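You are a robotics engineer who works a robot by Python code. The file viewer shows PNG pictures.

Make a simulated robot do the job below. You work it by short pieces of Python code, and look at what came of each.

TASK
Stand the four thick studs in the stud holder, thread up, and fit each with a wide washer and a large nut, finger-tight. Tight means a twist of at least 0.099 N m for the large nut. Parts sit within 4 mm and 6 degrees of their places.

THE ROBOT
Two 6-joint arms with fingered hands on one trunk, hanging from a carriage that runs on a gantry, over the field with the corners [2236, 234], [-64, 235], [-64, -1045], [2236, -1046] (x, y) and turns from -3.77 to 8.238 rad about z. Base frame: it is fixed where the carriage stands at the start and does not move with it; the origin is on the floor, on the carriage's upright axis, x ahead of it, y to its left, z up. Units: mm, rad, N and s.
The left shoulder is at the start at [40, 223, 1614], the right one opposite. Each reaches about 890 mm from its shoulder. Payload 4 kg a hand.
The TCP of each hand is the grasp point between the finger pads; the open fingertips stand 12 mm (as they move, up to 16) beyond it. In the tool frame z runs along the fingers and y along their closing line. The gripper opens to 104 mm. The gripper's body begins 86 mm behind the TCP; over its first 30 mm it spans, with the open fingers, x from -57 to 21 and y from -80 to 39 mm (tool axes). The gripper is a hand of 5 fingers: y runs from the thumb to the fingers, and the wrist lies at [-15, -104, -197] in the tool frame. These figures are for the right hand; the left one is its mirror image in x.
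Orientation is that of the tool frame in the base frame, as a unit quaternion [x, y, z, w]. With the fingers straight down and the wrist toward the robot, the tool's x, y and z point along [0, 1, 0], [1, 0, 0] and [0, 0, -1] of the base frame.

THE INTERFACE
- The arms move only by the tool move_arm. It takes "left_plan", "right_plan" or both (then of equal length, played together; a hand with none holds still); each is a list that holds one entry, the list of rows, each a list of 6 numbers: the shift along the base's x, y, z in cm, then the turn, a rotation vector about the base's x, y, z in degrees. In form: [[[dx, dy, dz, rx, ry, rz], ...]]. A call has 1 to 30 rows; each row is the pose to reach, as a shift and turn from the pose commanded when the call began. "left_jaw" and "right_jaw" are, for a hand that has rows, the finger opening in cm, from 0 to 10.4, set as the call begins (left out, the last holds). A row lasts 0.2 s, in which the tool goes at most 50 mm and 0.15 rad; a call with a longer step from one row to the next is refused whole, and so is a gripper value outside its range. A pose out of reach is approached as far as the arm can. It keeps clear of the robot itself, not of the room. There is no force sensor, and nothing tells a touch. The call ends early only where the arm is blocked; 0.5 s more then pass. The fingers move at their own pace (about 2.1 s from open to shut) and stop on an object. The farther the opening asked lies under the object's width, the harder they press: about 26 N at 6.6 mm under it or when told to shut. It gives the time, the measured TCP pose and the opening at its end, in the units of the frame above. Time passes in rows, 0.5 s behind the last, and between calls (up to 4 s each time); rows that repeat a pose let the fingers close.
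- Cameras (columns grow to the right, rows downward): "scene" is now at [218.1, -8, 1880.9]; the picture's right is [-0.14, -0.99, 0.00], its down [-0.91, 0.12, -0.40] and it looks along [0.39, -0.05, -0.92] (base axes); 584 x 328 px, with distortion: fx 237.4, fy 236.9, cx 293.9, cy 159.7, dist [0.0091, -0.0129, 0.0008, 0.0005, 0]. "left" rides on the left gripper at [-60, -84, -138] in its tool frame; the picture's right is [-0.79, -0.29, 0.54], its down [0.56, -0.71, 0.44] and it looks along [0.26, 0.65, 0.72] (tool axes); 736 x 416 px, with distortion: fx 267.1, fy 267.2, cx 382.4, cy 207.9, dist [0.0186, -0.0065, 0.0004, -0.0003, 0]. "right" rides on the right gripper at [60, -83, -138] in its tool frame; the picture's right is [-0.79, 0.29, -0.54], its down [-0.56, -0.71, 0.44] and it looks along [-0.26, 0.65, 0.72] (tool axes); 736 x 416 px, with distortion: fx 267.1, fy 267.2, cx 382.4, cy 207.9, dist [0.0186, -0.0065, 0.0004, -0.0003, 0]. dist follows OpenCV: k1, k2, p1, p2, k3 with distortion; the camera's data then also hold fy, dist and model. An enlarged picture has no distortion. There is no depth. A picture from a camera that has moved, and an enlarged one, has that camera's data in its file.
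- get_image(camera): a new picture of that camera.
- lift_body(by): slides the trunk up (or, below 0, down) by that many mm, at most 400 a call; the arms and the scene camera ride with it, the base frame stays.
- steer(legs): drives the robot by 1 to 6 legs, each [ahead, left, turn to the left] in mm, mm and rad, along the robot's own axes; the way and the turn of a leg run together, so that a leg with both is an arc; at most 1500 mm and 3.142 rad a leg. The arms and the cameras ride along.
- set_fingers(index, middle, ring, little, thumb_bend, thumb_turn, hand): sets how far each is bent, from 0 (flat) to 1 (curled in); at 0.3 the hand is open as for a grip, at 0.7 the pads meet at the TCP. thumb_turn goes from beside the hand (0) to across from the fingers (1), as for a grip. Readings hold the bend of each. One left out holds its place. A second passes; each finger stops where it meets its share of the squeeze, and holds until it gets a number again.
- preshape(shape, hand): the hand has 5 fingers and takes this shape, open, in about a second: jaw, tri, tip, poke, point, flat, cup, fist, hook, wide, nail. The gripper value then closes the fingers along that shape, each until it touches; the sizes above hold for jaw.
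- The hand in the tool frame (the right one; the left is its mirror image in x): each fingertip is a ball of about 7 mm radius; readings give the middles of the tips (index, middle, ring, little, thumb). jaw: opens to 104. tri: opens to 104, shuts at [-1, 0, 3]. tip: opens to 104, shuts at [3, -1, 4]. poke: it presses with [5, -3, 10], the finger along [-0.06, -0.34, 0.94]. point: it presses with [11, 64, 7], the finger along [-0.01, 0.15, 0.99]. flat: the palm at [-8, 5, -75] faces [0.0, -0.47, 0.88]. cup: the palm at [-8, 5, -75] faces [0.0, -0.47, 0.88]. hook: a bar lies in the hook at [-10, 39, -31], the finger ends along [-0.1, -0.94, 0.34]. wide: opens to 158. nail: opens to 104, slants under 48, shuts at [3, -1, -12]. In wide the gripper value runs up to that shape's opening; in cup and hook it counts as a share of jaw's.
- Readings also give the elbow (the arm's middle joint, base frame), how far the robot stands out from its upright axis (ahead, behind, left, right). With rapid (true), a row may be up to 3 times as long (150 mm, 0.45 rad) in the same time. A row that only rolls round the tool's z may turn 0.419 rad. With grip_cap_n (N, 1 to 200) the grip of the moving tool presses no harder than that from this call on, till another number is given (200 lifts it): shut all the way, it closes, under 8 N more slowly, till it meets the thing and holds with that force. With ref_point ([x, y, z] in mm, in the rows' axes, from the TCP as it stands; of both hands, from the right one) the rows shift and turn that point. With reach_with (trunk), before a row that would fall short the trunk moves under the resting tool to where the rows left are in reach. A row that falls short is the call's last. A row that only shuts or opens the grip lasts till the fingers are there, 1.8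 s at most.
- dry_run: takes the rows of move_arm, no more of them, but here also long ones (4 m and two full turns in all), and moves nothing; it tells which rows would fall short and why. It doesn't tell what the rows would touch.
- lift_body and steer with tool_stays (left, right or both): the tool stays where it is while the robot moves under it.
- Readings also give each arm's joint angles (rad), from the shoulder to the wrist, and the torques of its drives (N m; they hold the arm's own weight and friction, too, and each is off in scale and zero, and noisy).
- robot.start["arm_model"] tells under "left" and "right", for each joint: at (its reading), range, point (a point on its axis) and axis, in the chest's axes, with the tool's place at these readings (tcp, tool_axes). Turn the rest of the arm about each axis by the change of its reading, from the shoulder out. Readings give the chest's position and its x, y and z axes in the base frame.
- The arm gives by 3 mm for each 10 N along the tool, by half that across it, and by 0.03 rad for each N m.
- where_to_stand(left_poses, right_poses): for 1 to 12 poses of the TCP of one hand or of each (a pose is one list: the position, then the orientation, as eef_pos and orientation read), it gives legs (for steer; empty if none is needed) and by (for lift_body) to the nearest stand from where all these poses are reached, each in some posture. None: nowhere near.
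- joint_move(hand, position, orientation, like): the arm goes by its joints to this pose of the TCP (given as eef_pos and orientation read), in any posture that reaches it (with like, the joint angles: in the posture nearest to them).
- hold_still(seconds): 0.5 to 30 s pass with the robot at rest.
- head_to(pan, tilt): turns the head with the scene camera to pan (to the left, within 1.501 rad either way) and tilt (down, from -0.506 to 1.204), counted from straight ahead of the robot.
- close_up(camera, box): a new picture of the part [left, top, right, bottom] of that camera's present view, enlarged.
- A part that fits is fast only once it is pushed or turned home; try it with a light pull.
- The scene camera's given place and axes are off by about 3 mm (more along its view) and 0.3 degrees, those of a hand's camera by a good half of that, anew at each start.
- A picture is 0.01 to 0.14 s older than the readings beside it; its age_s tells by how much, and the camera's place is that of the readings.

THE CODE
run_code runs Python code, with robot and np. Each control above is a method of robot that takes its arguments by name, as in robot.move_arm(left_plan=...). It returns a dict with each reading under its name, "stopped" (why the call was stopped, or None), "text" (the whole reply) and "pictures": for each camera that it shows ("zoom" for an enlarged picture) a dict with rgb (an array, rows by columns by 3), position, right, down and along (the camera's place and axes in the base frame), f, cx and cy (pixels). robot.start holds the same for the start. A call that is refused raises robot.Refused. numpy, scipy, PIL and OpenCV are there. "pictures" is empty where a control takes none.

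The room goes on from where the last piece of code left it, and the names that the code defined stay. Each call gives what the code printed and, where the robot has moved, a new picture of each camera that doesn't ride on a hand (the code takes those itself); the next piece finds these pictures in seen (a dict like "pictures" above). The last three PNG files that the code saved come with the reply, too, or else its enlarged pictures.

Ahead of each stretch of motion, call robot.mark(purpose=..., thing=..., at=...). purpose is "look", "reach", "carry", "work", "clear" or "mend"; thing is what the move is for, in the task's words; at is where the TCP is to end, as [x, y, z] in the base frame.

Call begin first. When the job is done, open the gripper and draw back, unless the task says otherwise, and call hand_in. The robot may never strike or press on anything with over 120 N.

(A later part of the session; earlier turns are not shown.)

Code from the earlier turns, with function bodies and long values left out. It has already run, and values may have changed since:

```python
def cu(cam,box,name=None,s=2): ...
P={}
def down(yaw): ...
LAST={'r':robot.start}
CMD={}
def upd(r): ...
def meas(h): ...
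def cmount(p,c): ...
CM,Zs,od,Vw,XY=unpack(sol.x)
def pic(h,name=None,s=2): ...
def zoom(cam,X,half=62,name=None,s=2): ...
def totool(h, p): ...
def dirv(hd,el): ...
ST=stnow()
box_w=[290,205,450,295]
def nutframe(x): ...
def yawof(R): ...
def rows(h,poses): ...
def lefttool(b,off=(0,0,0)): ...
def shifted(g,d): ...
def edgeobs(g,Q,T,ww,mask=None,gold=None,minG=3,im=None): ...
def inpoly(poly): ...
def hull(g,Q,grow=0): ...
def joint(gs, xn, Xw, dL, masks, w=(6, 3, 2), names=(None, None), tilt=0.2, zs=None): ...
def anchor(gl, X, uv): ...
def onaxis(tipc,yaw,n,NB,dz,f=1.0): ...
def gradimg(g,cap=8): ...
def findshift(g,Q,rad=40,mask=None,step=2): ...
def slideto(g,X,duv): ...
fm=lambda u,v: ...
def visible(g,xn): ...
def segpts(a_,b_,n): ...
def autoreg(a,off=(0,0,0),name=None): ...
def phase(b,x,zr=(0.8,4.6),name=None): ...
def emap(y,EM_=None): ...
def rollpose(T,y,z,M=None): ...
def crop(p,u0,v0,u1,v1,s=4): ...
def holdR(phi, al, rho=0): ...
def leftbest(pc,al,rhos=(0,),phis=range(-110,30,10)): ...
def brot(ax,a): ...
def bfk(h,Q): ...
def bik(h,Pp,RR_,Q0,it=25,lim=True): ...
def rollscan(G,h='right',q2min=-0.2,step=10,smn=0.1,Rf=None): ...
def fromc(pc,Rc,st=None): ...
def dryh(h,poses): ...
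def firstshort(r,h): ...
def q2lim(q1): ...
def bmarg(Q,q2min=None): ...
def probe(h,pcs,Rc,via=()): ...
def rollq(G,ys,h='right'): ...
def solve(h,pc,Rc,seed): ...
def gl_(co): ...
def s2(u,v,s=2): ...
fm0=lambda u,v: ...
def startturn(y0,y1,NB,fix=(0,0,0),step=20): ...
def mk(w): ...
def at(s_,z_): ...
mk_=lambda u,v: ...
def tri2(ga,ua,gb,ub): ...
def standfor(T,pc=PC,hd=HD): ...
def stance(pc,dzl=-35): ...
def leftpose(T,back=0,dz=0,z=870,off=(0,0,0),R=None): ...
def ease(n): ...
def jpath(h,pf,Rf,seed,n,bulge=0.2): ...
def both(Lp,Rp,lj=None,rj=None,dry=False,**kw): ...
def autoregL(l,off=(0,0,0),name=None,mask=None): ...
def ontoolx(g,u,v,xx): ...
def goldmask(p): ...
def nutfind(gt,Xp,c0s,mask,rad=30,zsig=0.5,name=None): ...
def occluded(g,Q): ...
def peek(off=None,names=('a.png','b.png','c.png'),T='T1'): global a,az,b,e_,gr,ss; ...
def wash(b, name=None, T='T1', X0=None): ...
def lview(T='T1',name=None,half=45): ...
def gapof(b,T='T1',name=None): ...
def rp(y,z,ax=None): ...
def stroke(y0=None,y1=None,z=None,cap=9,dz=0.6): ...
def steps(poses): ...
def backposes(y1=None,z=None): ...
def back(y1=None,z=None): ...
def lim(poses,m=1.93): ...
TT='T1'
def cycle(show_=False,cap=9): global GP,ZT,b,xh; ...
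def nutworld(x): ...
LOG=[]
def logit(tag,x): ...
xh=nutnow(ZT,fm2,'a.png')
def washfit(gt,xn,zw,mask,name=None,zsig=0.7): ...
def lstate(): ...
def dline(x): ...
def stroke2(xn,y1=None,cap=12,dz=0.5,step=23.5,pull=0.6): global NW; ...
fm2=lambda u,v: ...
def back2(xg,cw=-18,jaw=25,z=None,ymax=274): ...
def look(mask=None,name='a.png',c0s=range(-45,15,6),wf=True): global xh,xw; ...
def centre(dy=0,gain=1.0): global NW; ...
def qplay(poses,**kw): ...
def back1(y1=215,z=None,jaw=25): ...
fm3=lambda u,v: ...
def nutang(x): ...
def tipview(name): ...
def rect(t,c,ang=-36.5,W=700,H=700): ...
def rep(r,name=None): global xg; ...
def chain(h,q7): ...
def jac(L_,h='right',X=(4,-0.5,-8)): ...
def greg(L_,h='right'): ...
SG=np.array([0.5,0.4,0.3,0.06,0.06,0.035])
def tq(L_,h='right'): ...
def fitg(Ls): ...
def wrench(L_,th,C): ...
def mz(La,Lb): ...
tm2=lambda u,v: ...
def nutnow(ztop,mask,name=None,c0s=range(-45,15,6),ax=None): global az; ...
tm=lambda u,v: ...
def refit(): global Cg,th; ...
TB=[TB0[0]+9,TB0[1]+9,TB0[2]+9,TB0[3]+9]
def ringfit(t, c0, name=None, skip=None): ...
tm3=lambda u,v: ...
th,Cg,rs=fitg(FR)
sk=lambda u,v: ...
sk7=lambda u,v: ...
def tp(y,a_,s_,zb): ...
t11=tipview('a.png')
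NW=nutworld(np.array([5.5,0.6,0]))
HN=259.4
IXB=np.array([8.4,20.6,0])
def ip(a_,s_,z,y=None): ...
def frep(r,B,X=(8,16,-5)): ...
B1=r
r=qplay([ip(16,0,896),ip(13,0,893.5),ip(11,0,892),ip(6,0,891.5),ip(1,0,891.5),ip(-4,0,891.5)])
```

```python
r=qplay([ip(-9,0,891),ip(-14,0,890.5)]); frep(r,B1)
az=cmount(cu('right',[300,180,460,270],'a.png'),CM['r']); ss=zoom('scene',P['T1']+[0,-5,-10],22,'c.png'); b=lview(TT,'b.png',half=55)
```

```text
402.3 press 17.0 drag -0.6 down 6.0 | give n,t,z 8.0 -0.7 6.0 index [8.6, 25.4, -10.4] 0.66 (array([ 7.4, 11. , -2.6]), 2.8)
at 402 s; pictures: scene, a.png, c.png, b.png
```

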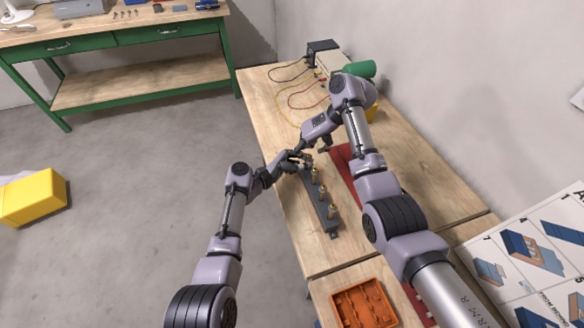

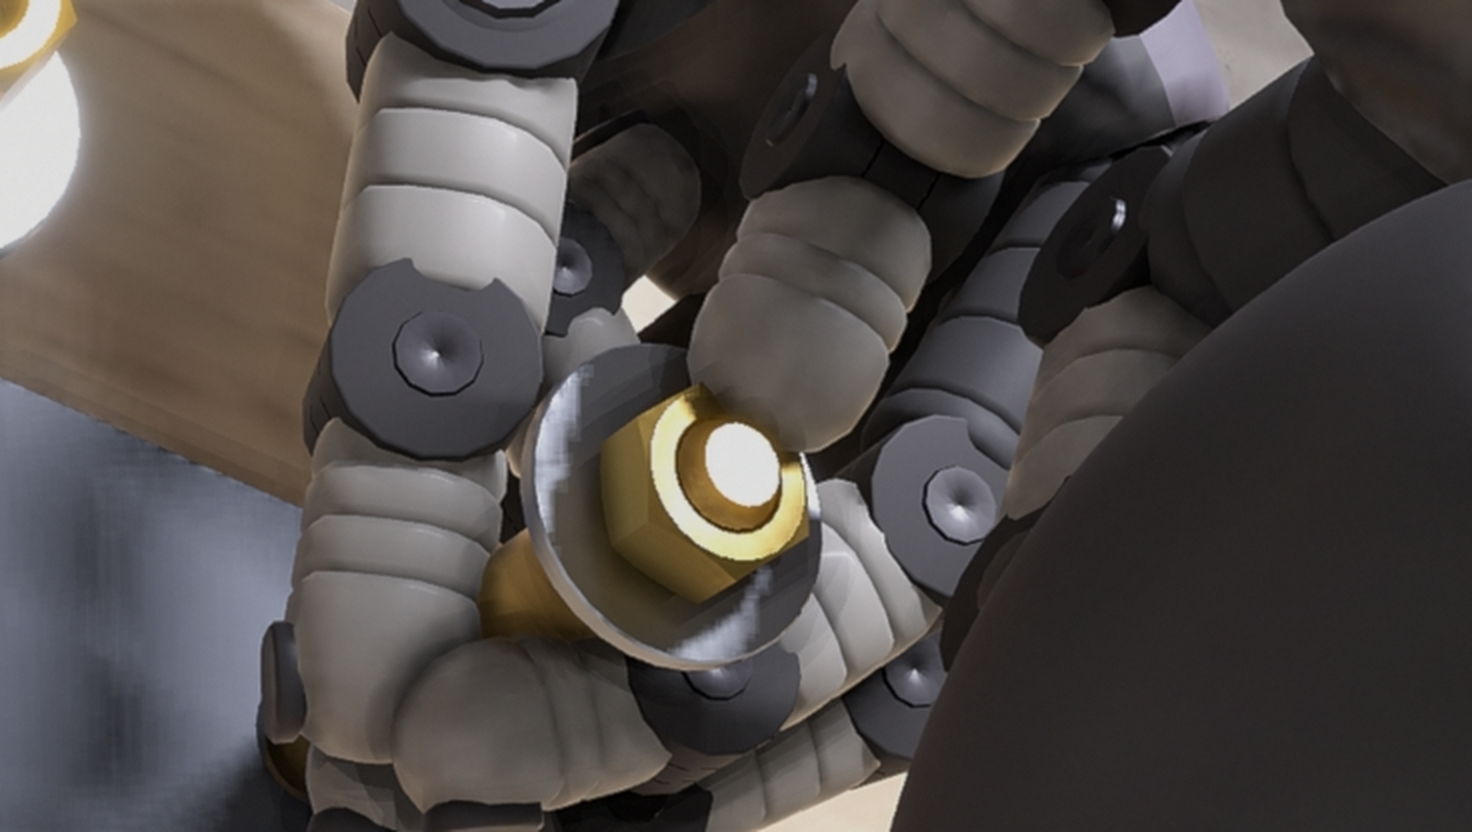

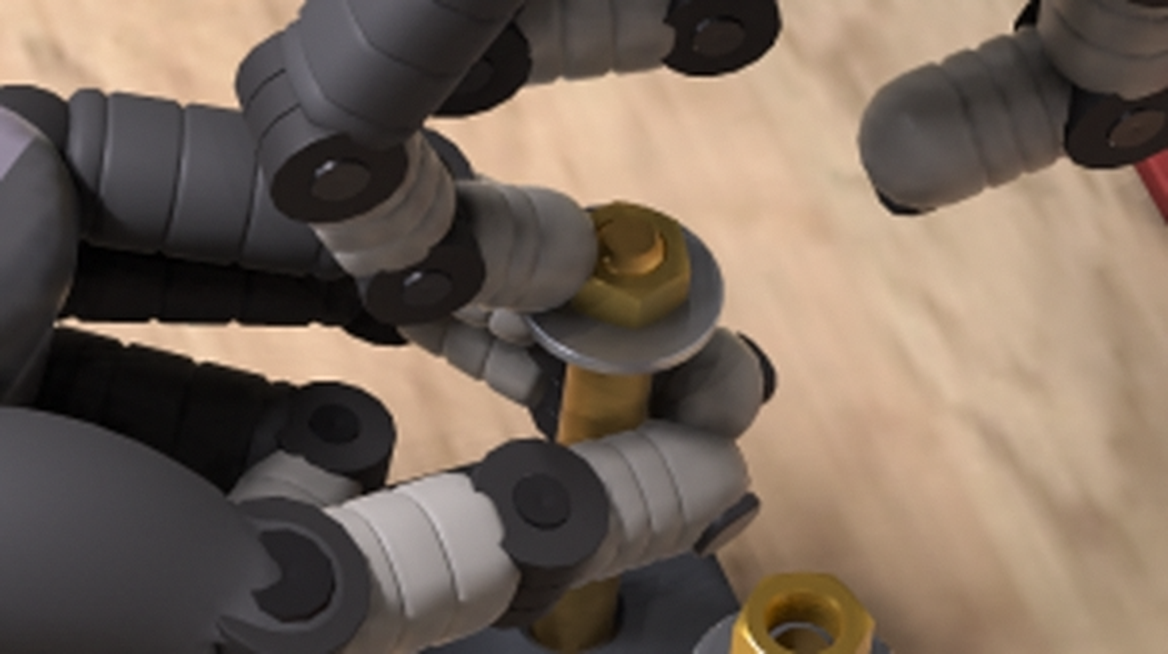

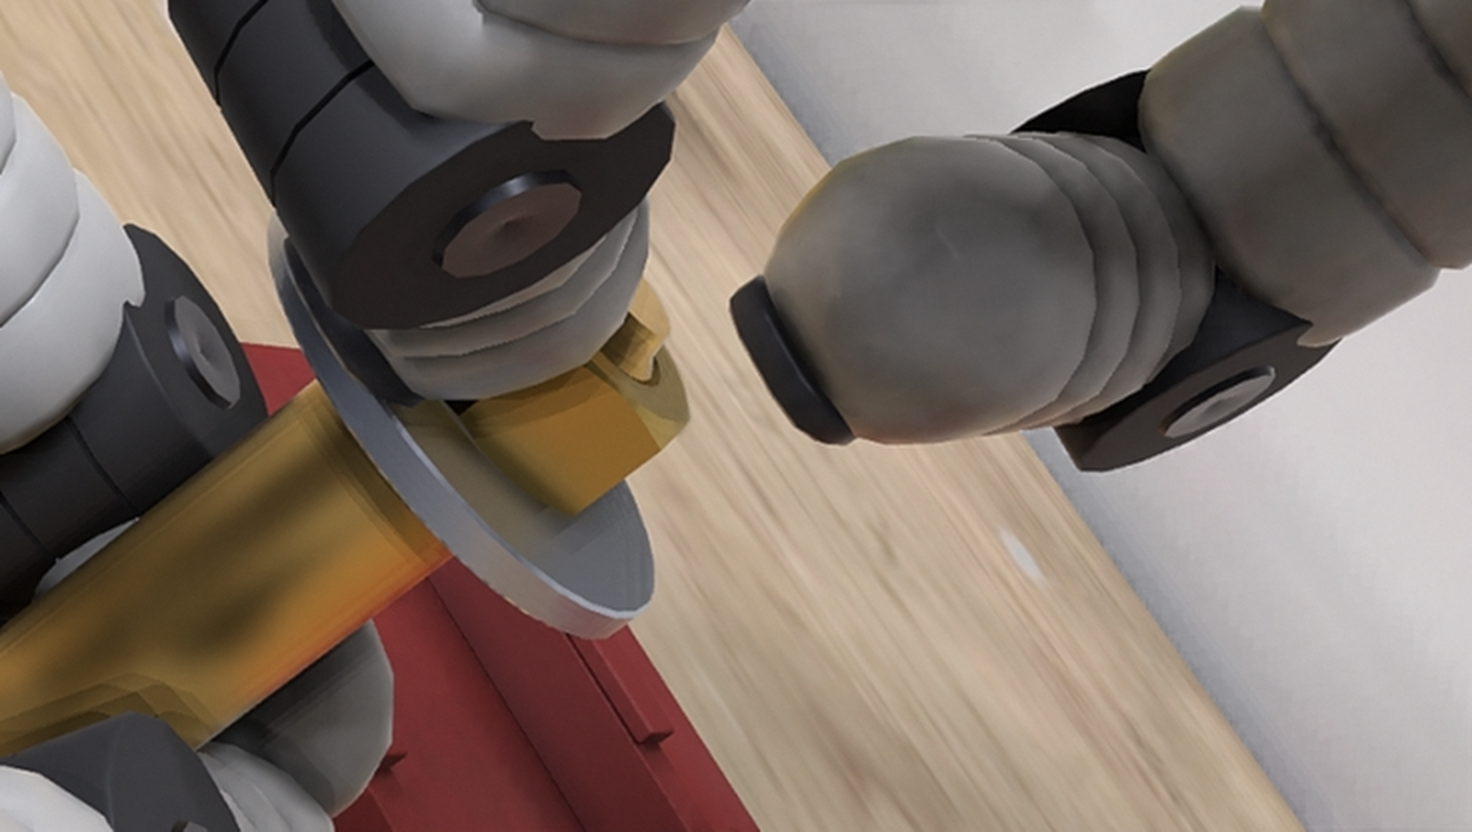

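```python
BXI=[300,180,460,270]
im_=lambda u,v:np.hypot((u-790)/103,(v-352)/103)<1.03
def nutI(name=None,c0s=(-18,-12,-6,0,6,12)):
    global az
    az=cmount(cu('right',BXI),CM['r']); return nutfind(totool('right',az),np.array([8.5,14.5,-8.5]),c0s,im_,rad=50,zsig=0.3,name=name)
x0_=nutI()
r=qplay([ip(-19.5,0.5,890),ip(-19.5,4,890)]); frep(r,B1); x1_=nutI('a.png'); b=lview(TT,'b.png',half=55)
```

```text
nut [ 8.9  16.11 -8.54] tilt deg [ 0.16 -2.7 ] corner 0.4 n 172 res 0.18
403.2 press 23.7 drag 7.9 down 9.2 | give n,t,z 12.9 -3.0 6.2 index [8.1, 26.1, -10.4] 0.65 (array([ 9.1, 10.3, -2.5]), 2.5)
nut [ 9.59 16.79 -8.67] tilt deg [-0.08 -2.25] corner 1.2 n 169 res 0.18
at 407 s; pictures: scene, a.png, b.png
```

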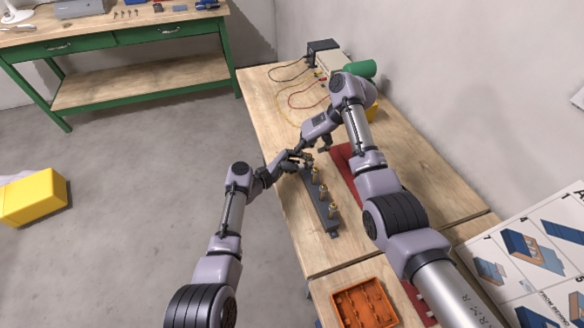

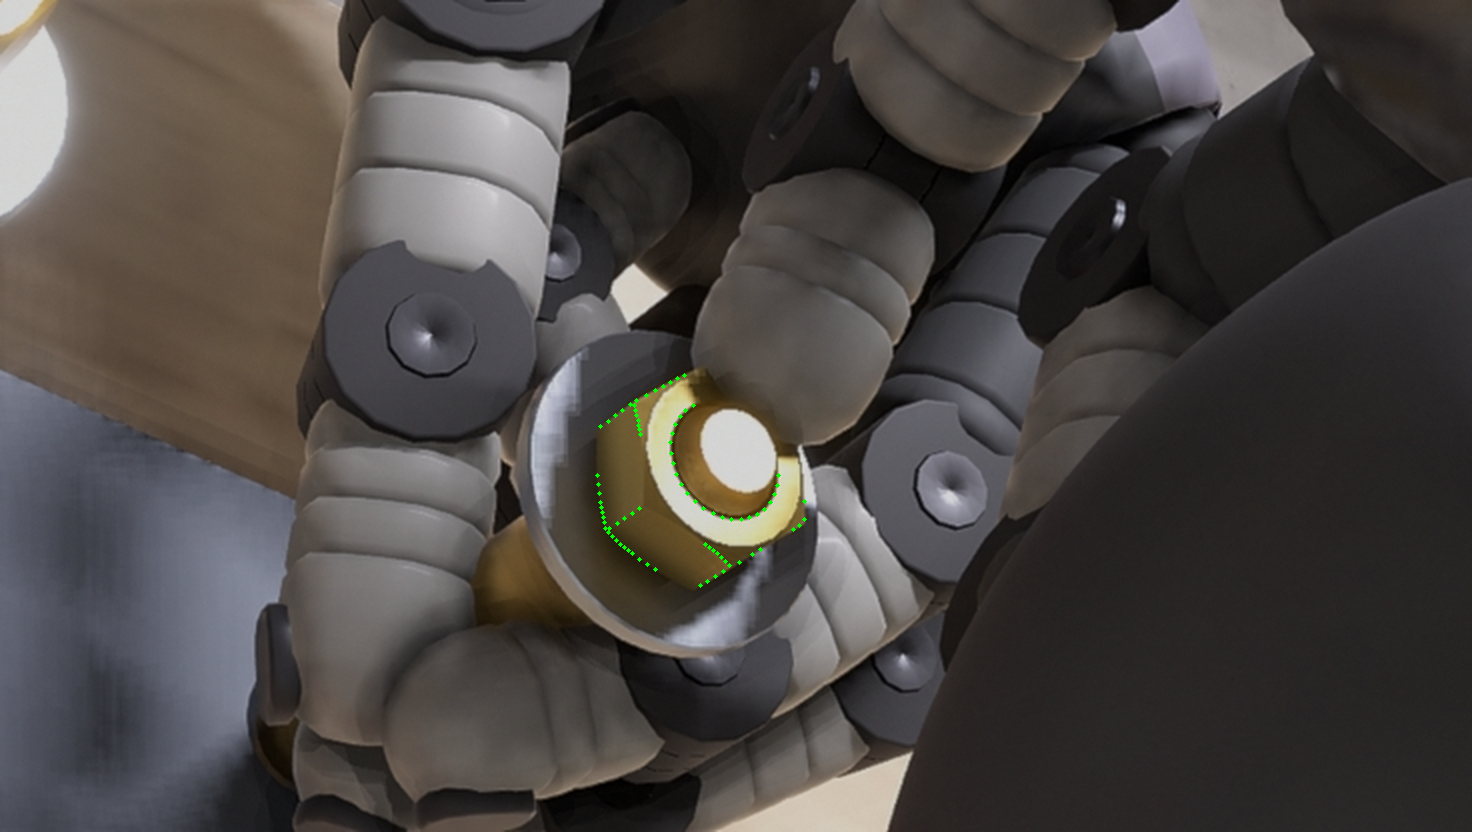

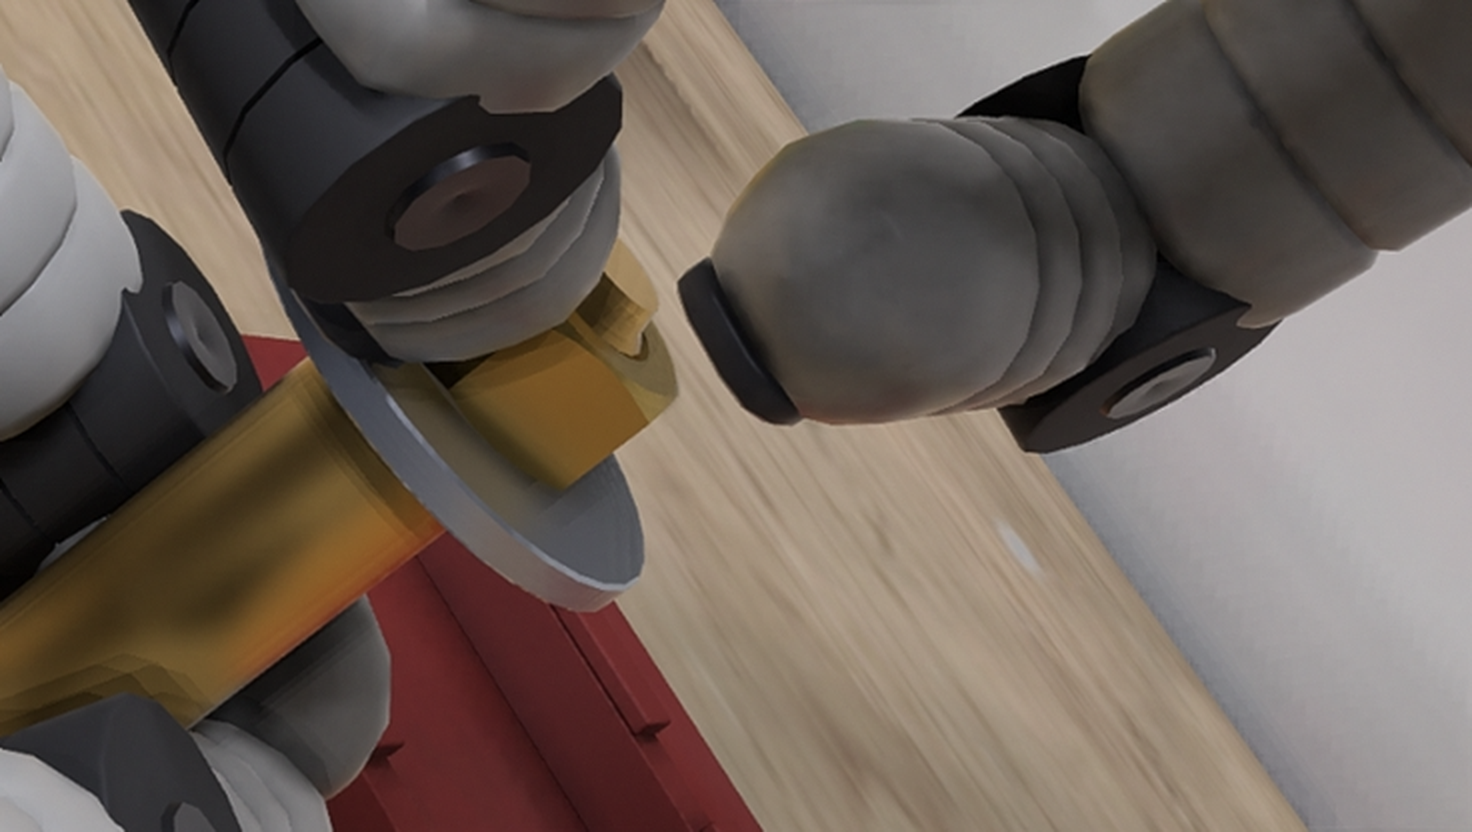

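```python
r=qplay([ip(-20,7.5,890)]); F=frep(r,B1); x1_=nutI('a.png'); b=lview(TT,'b.png',half=55)
print('T',round((-F@dirv(HN,0))*min(x1_[0]-8.5,3.75)+F@dirv(HN-90,0)*6.5,0))
```

```text
409.2 press 26.8 drag 10.0 down 8.5 | give n,t,z 14.0 -4.5 4.5 index [8.0, 24.5, -11.6] 0.67 (array([ 9.2,  9.8, -2.5]), 2.4)
nut [11.2  16.33 -9.45] tilt deg [-0.32 -1.87] corner 3.1 n 162 res 0.18
T 138.0
at 413 s; pictures: scene, a.png, b.png
```

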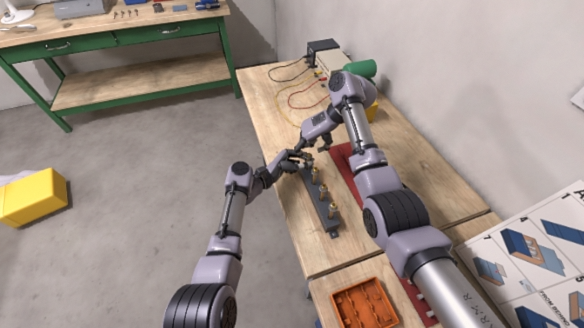

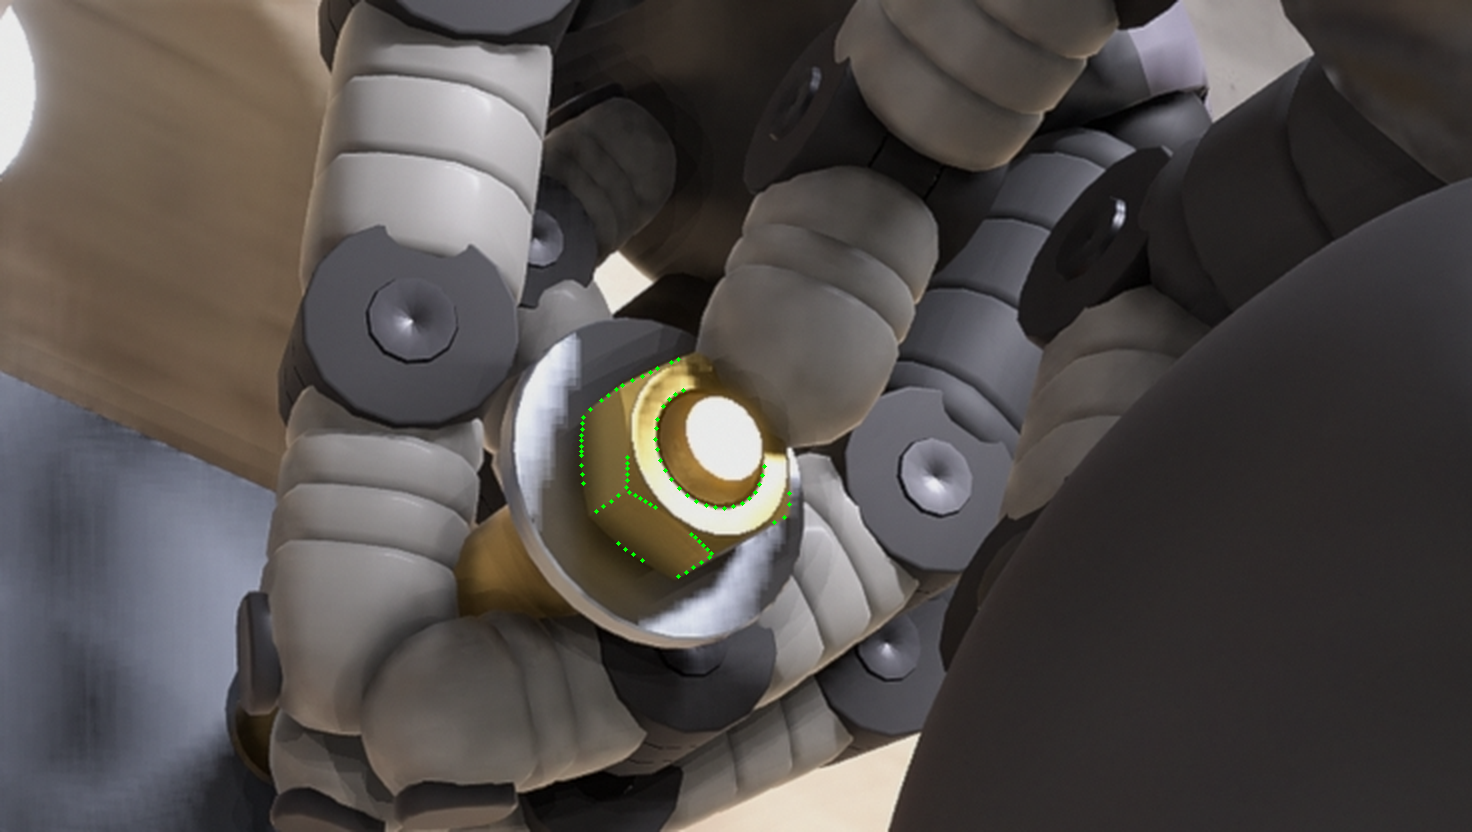

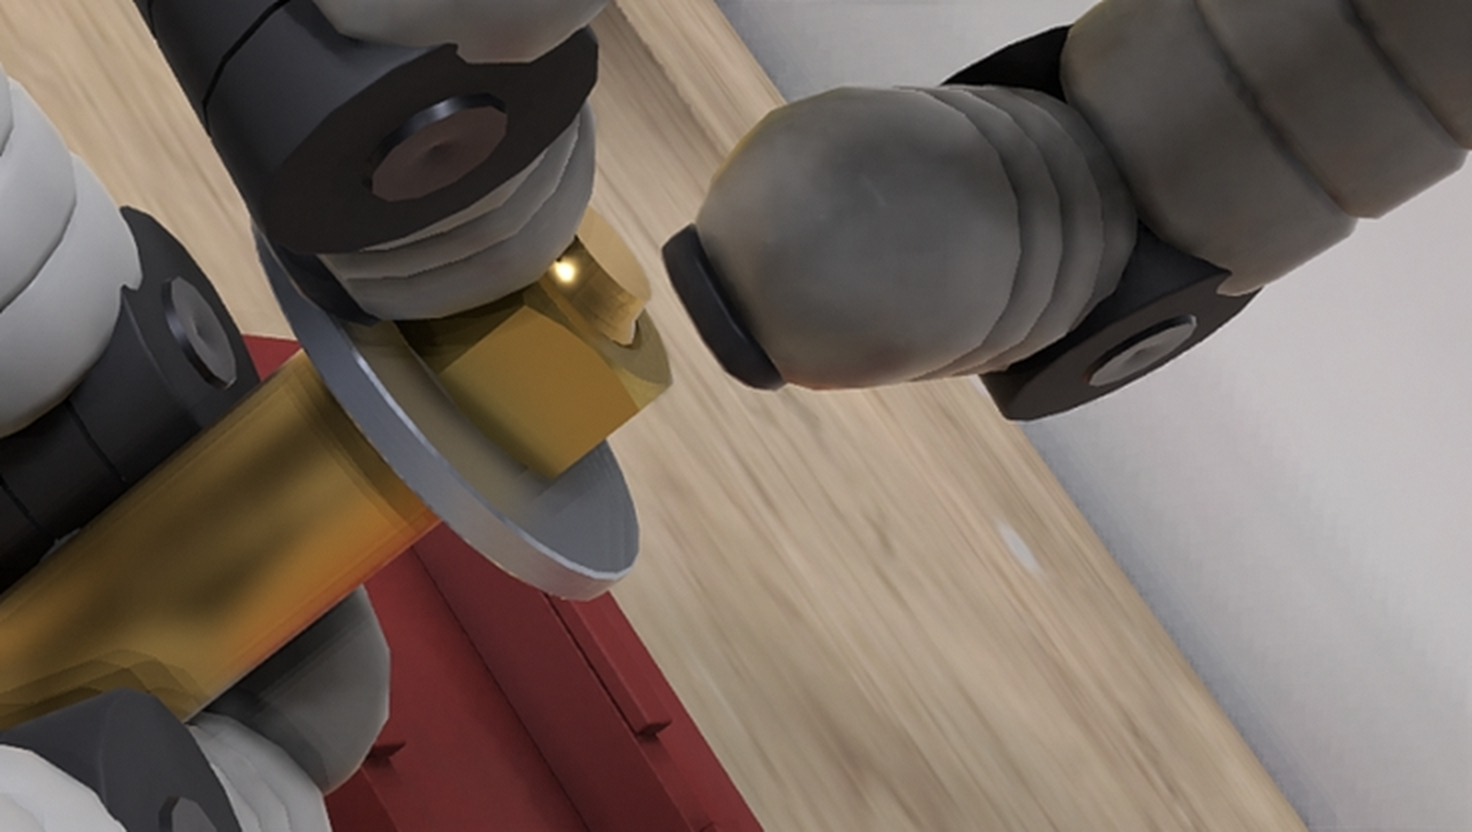

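```python
def mnut(r,x):
    Y=np.c_[greg(r),np.eye(6)]; res=tq(r)-Y@th; Cn=Y@Cg@Y.T+np.diag(SG**2); J=jac(r,X=(x[0]-0.5,x[1]-1,-6))
    H=J.T@np.linalg.solve(Cn,J)+np.diag(1/np.array([30,30,30,0.08,0.08,1.0])**2); return np.linalg.solve(H,J.T@np.linalg.solve(Cn,res)).round(3)
print(mnut(r,x1_), [mnut(L_,x) for L_,x in zip(LOG[-3:-1],(x0_,np.array([9.6,16.8])))])
IXB=np.array([8.5,25.5,0]); NW=NW+4.9*dirv(HN,0)[:2]
r=qplay([ip(-20,8,890,254),ip(-20,8.5,890,248)]); F=frep(r,B1)
az=cmount(cu('right',BXI,'a.png'),CM['r']); b=lview(TT,'b.png',half=55); LD=r
```

```text
[ -9.65 -26.21   9.09   0.33  -0.     0.17] [array([  0.88, -16.55,   6.32,   0.21,  -0.01,   0.04]), array([ -7.68, -23.13,   9.54,   0.34,  -0.02,  -0.  ])]
415.4 press 25.7 drag 3.5 down 6.5 | give n,t,z 14.1 -2.9 4.7 index [8.0, 24.5, -11.6] 0.67 (array([ 9.4,  9.9, -2.5]), 2.4)
at 418 s; pictures: scene, a.png, b.png
```

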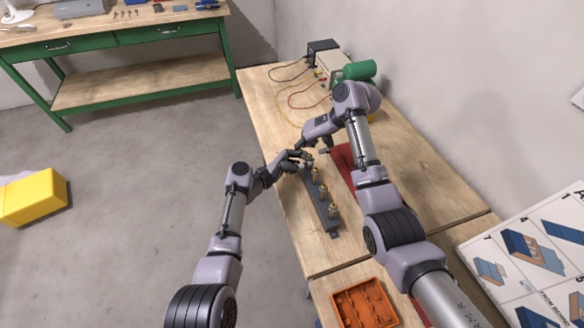

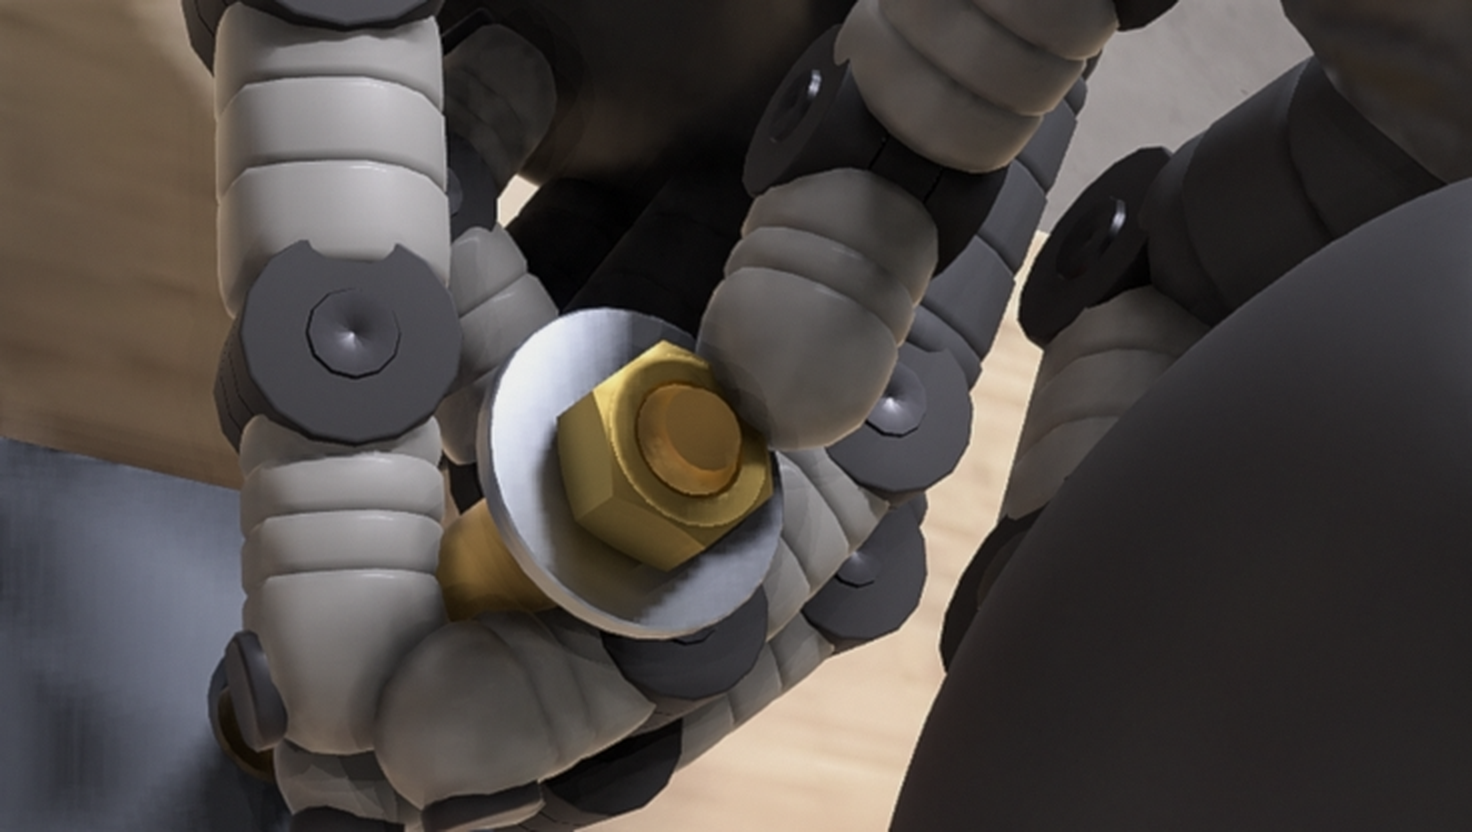

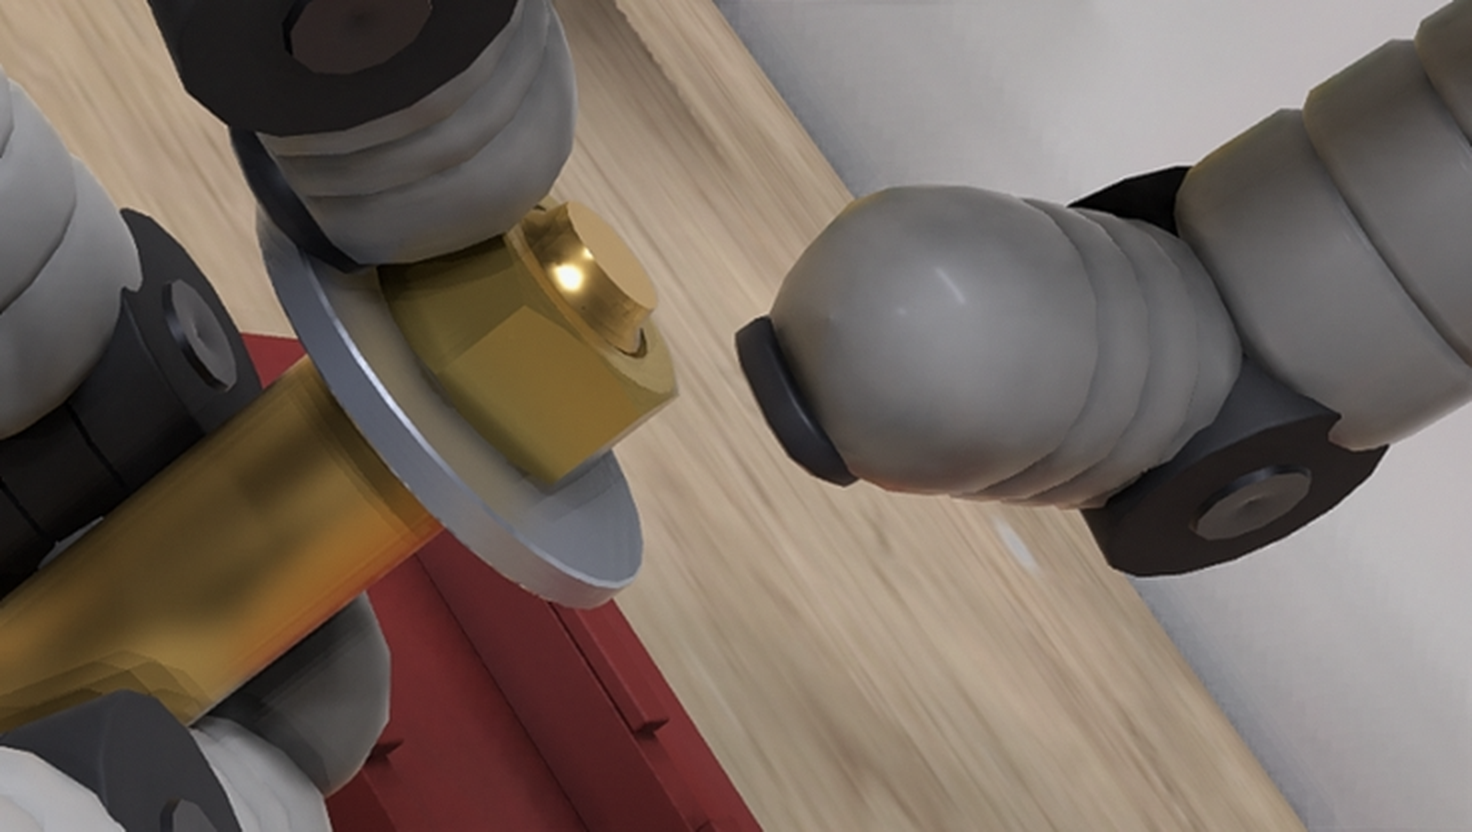

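```python
robot.mark(purpose='clear',thing='large nut',at=[519,48,920])
r=qplay([ip(-8,6,890.5,248),ip(4,4,892,245),ip(15,3,894,240),ip(22,0,899,232),ip(24,-2,908,224),ip(25,-3,915,216)]); print(r['t'],lstate())
t17=cu('left',[TB[0]-8,TB[1]-6,TB[2]-8,TB[3]-6],'b.png'); look(fm2); print(nutang(xh))
```

```text
420.2 (array([ 7.2,  9.5, -3. ]), 0.7)
nut [ 7.42  1.94 12.5 ] tilt deg [ 0.02 -0.04] corner -9.1 n 3 res 0.0
   washer [ 8.48  0.93 18.81] prior z 18.8 nut top above washer 8.53 n 39 res 0.4
   d 3.29 NW by nut [536.1  31.3]
45.065979167556634
at 420 s; pictures: scene, b.png, a.png
```

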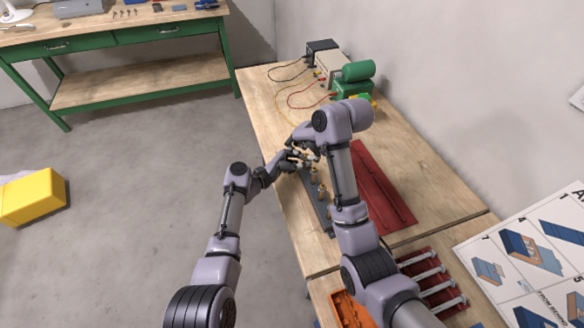

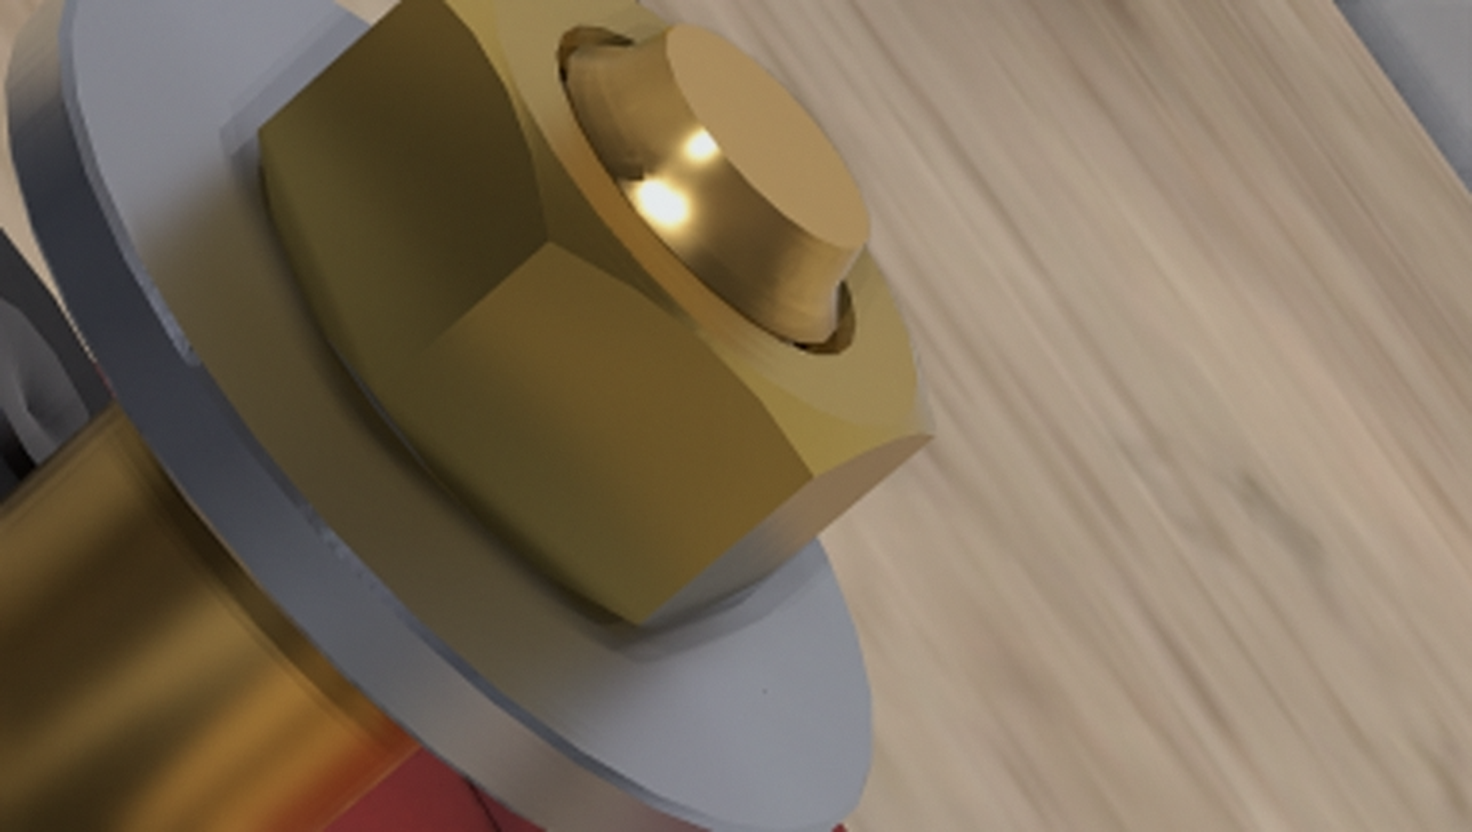

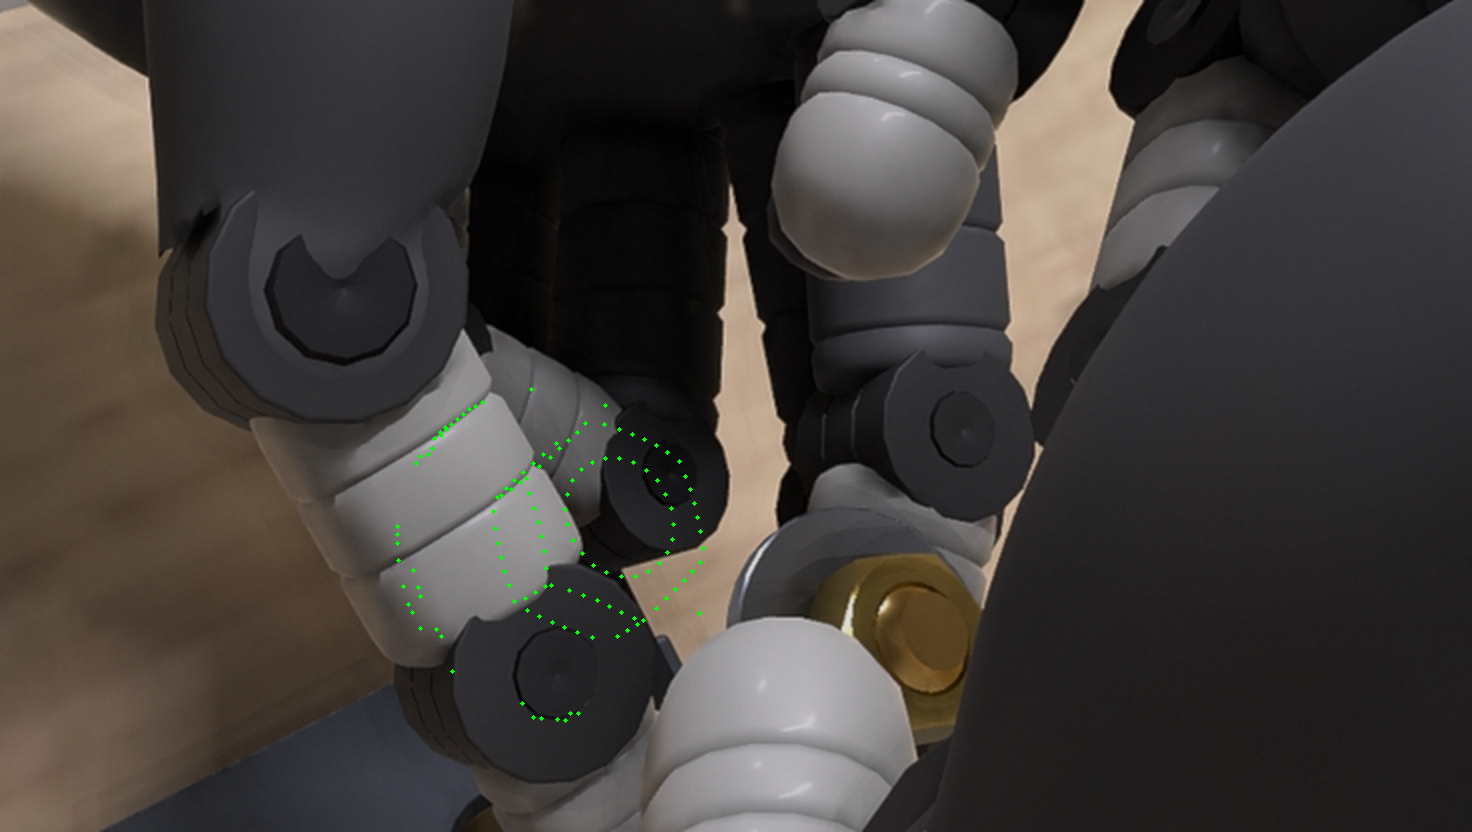

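```python
x_=ringfit(t17,(768,137),'a.png'); x_=ringfit(t11,(777,222)); print(CMD['right'][0],yawof(CMD['right'][1])%360, ST, LAST['r']['robot x, y, heading'])
```

```text
h 1.856 dist 160.2 tilt [-1.5 -1.1] n 157 res 0.18
h 1.861 dist 163.3 tilt [-1.2 -1.9] n 159 res 0.19
[532.64  36.58 913.6 ] 216.0 (1168.1, -174.1, 1170.6, np.float64(176.73245384197796)) [1170.8, -173.5, 3.083]
at 420 s; pictures: a.png
```

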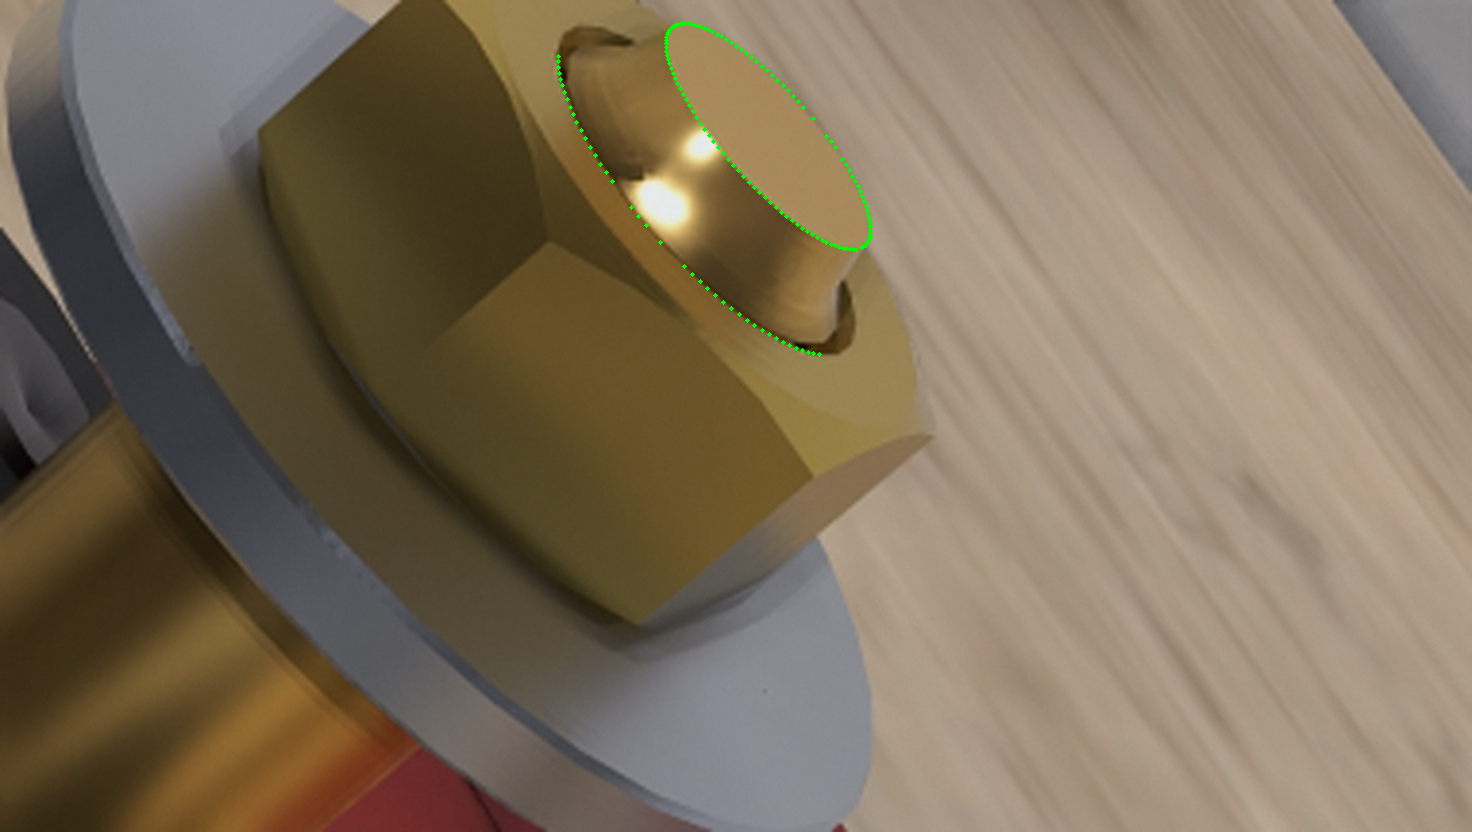

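```python
robot.mark(purpose='clear',thing='thick stud with its tight nut',at=[511,18,878])
pL,RL_=CMD['left']; zt=RL_[:,2]; AXP=np.array([4.2,-0.6,0]); NW=np.array([522.0,51.0]); p0,R0=CMD['right']; p1,R1=rp(246,927)
Lp=[(pL+zt*d,RL_) for d in(3,3,-3,-14,-26,-34)]
Rp=[(p0+(p1-p0)*np.array([f_**1.5,f_**1.5,min(1,f_*1.6)]),down(216+30*f_)) for f_ in np.linspace(0,1,7)[1:]]
r=both(Lp,Rp,lj=36,rj=27)
l=pic('left','a.png'); ss=zoom('scene',P['T1']+[30,-10,-20],45,'c.png')
```

```text
t=422.5 left p=[511.   18.2 874.7] w=37.0 q=[ 0.87 -0.29  0.69  1.22 -0.96  0.01] err=[ 0.25  0.21 -3.29] rot=[-0.05  0.   -0.38]
t=422.5 right p=[516.2  51.7 928. ] w=26.4 q=[ 1.    0.03  1.15  0.65 -1.84 -0.95] err=[-0.65  1.62  2.34] rot=[ 0.09 -0.14 -0.13]
at 423 s; pictures: scene, a.png, c.png
```

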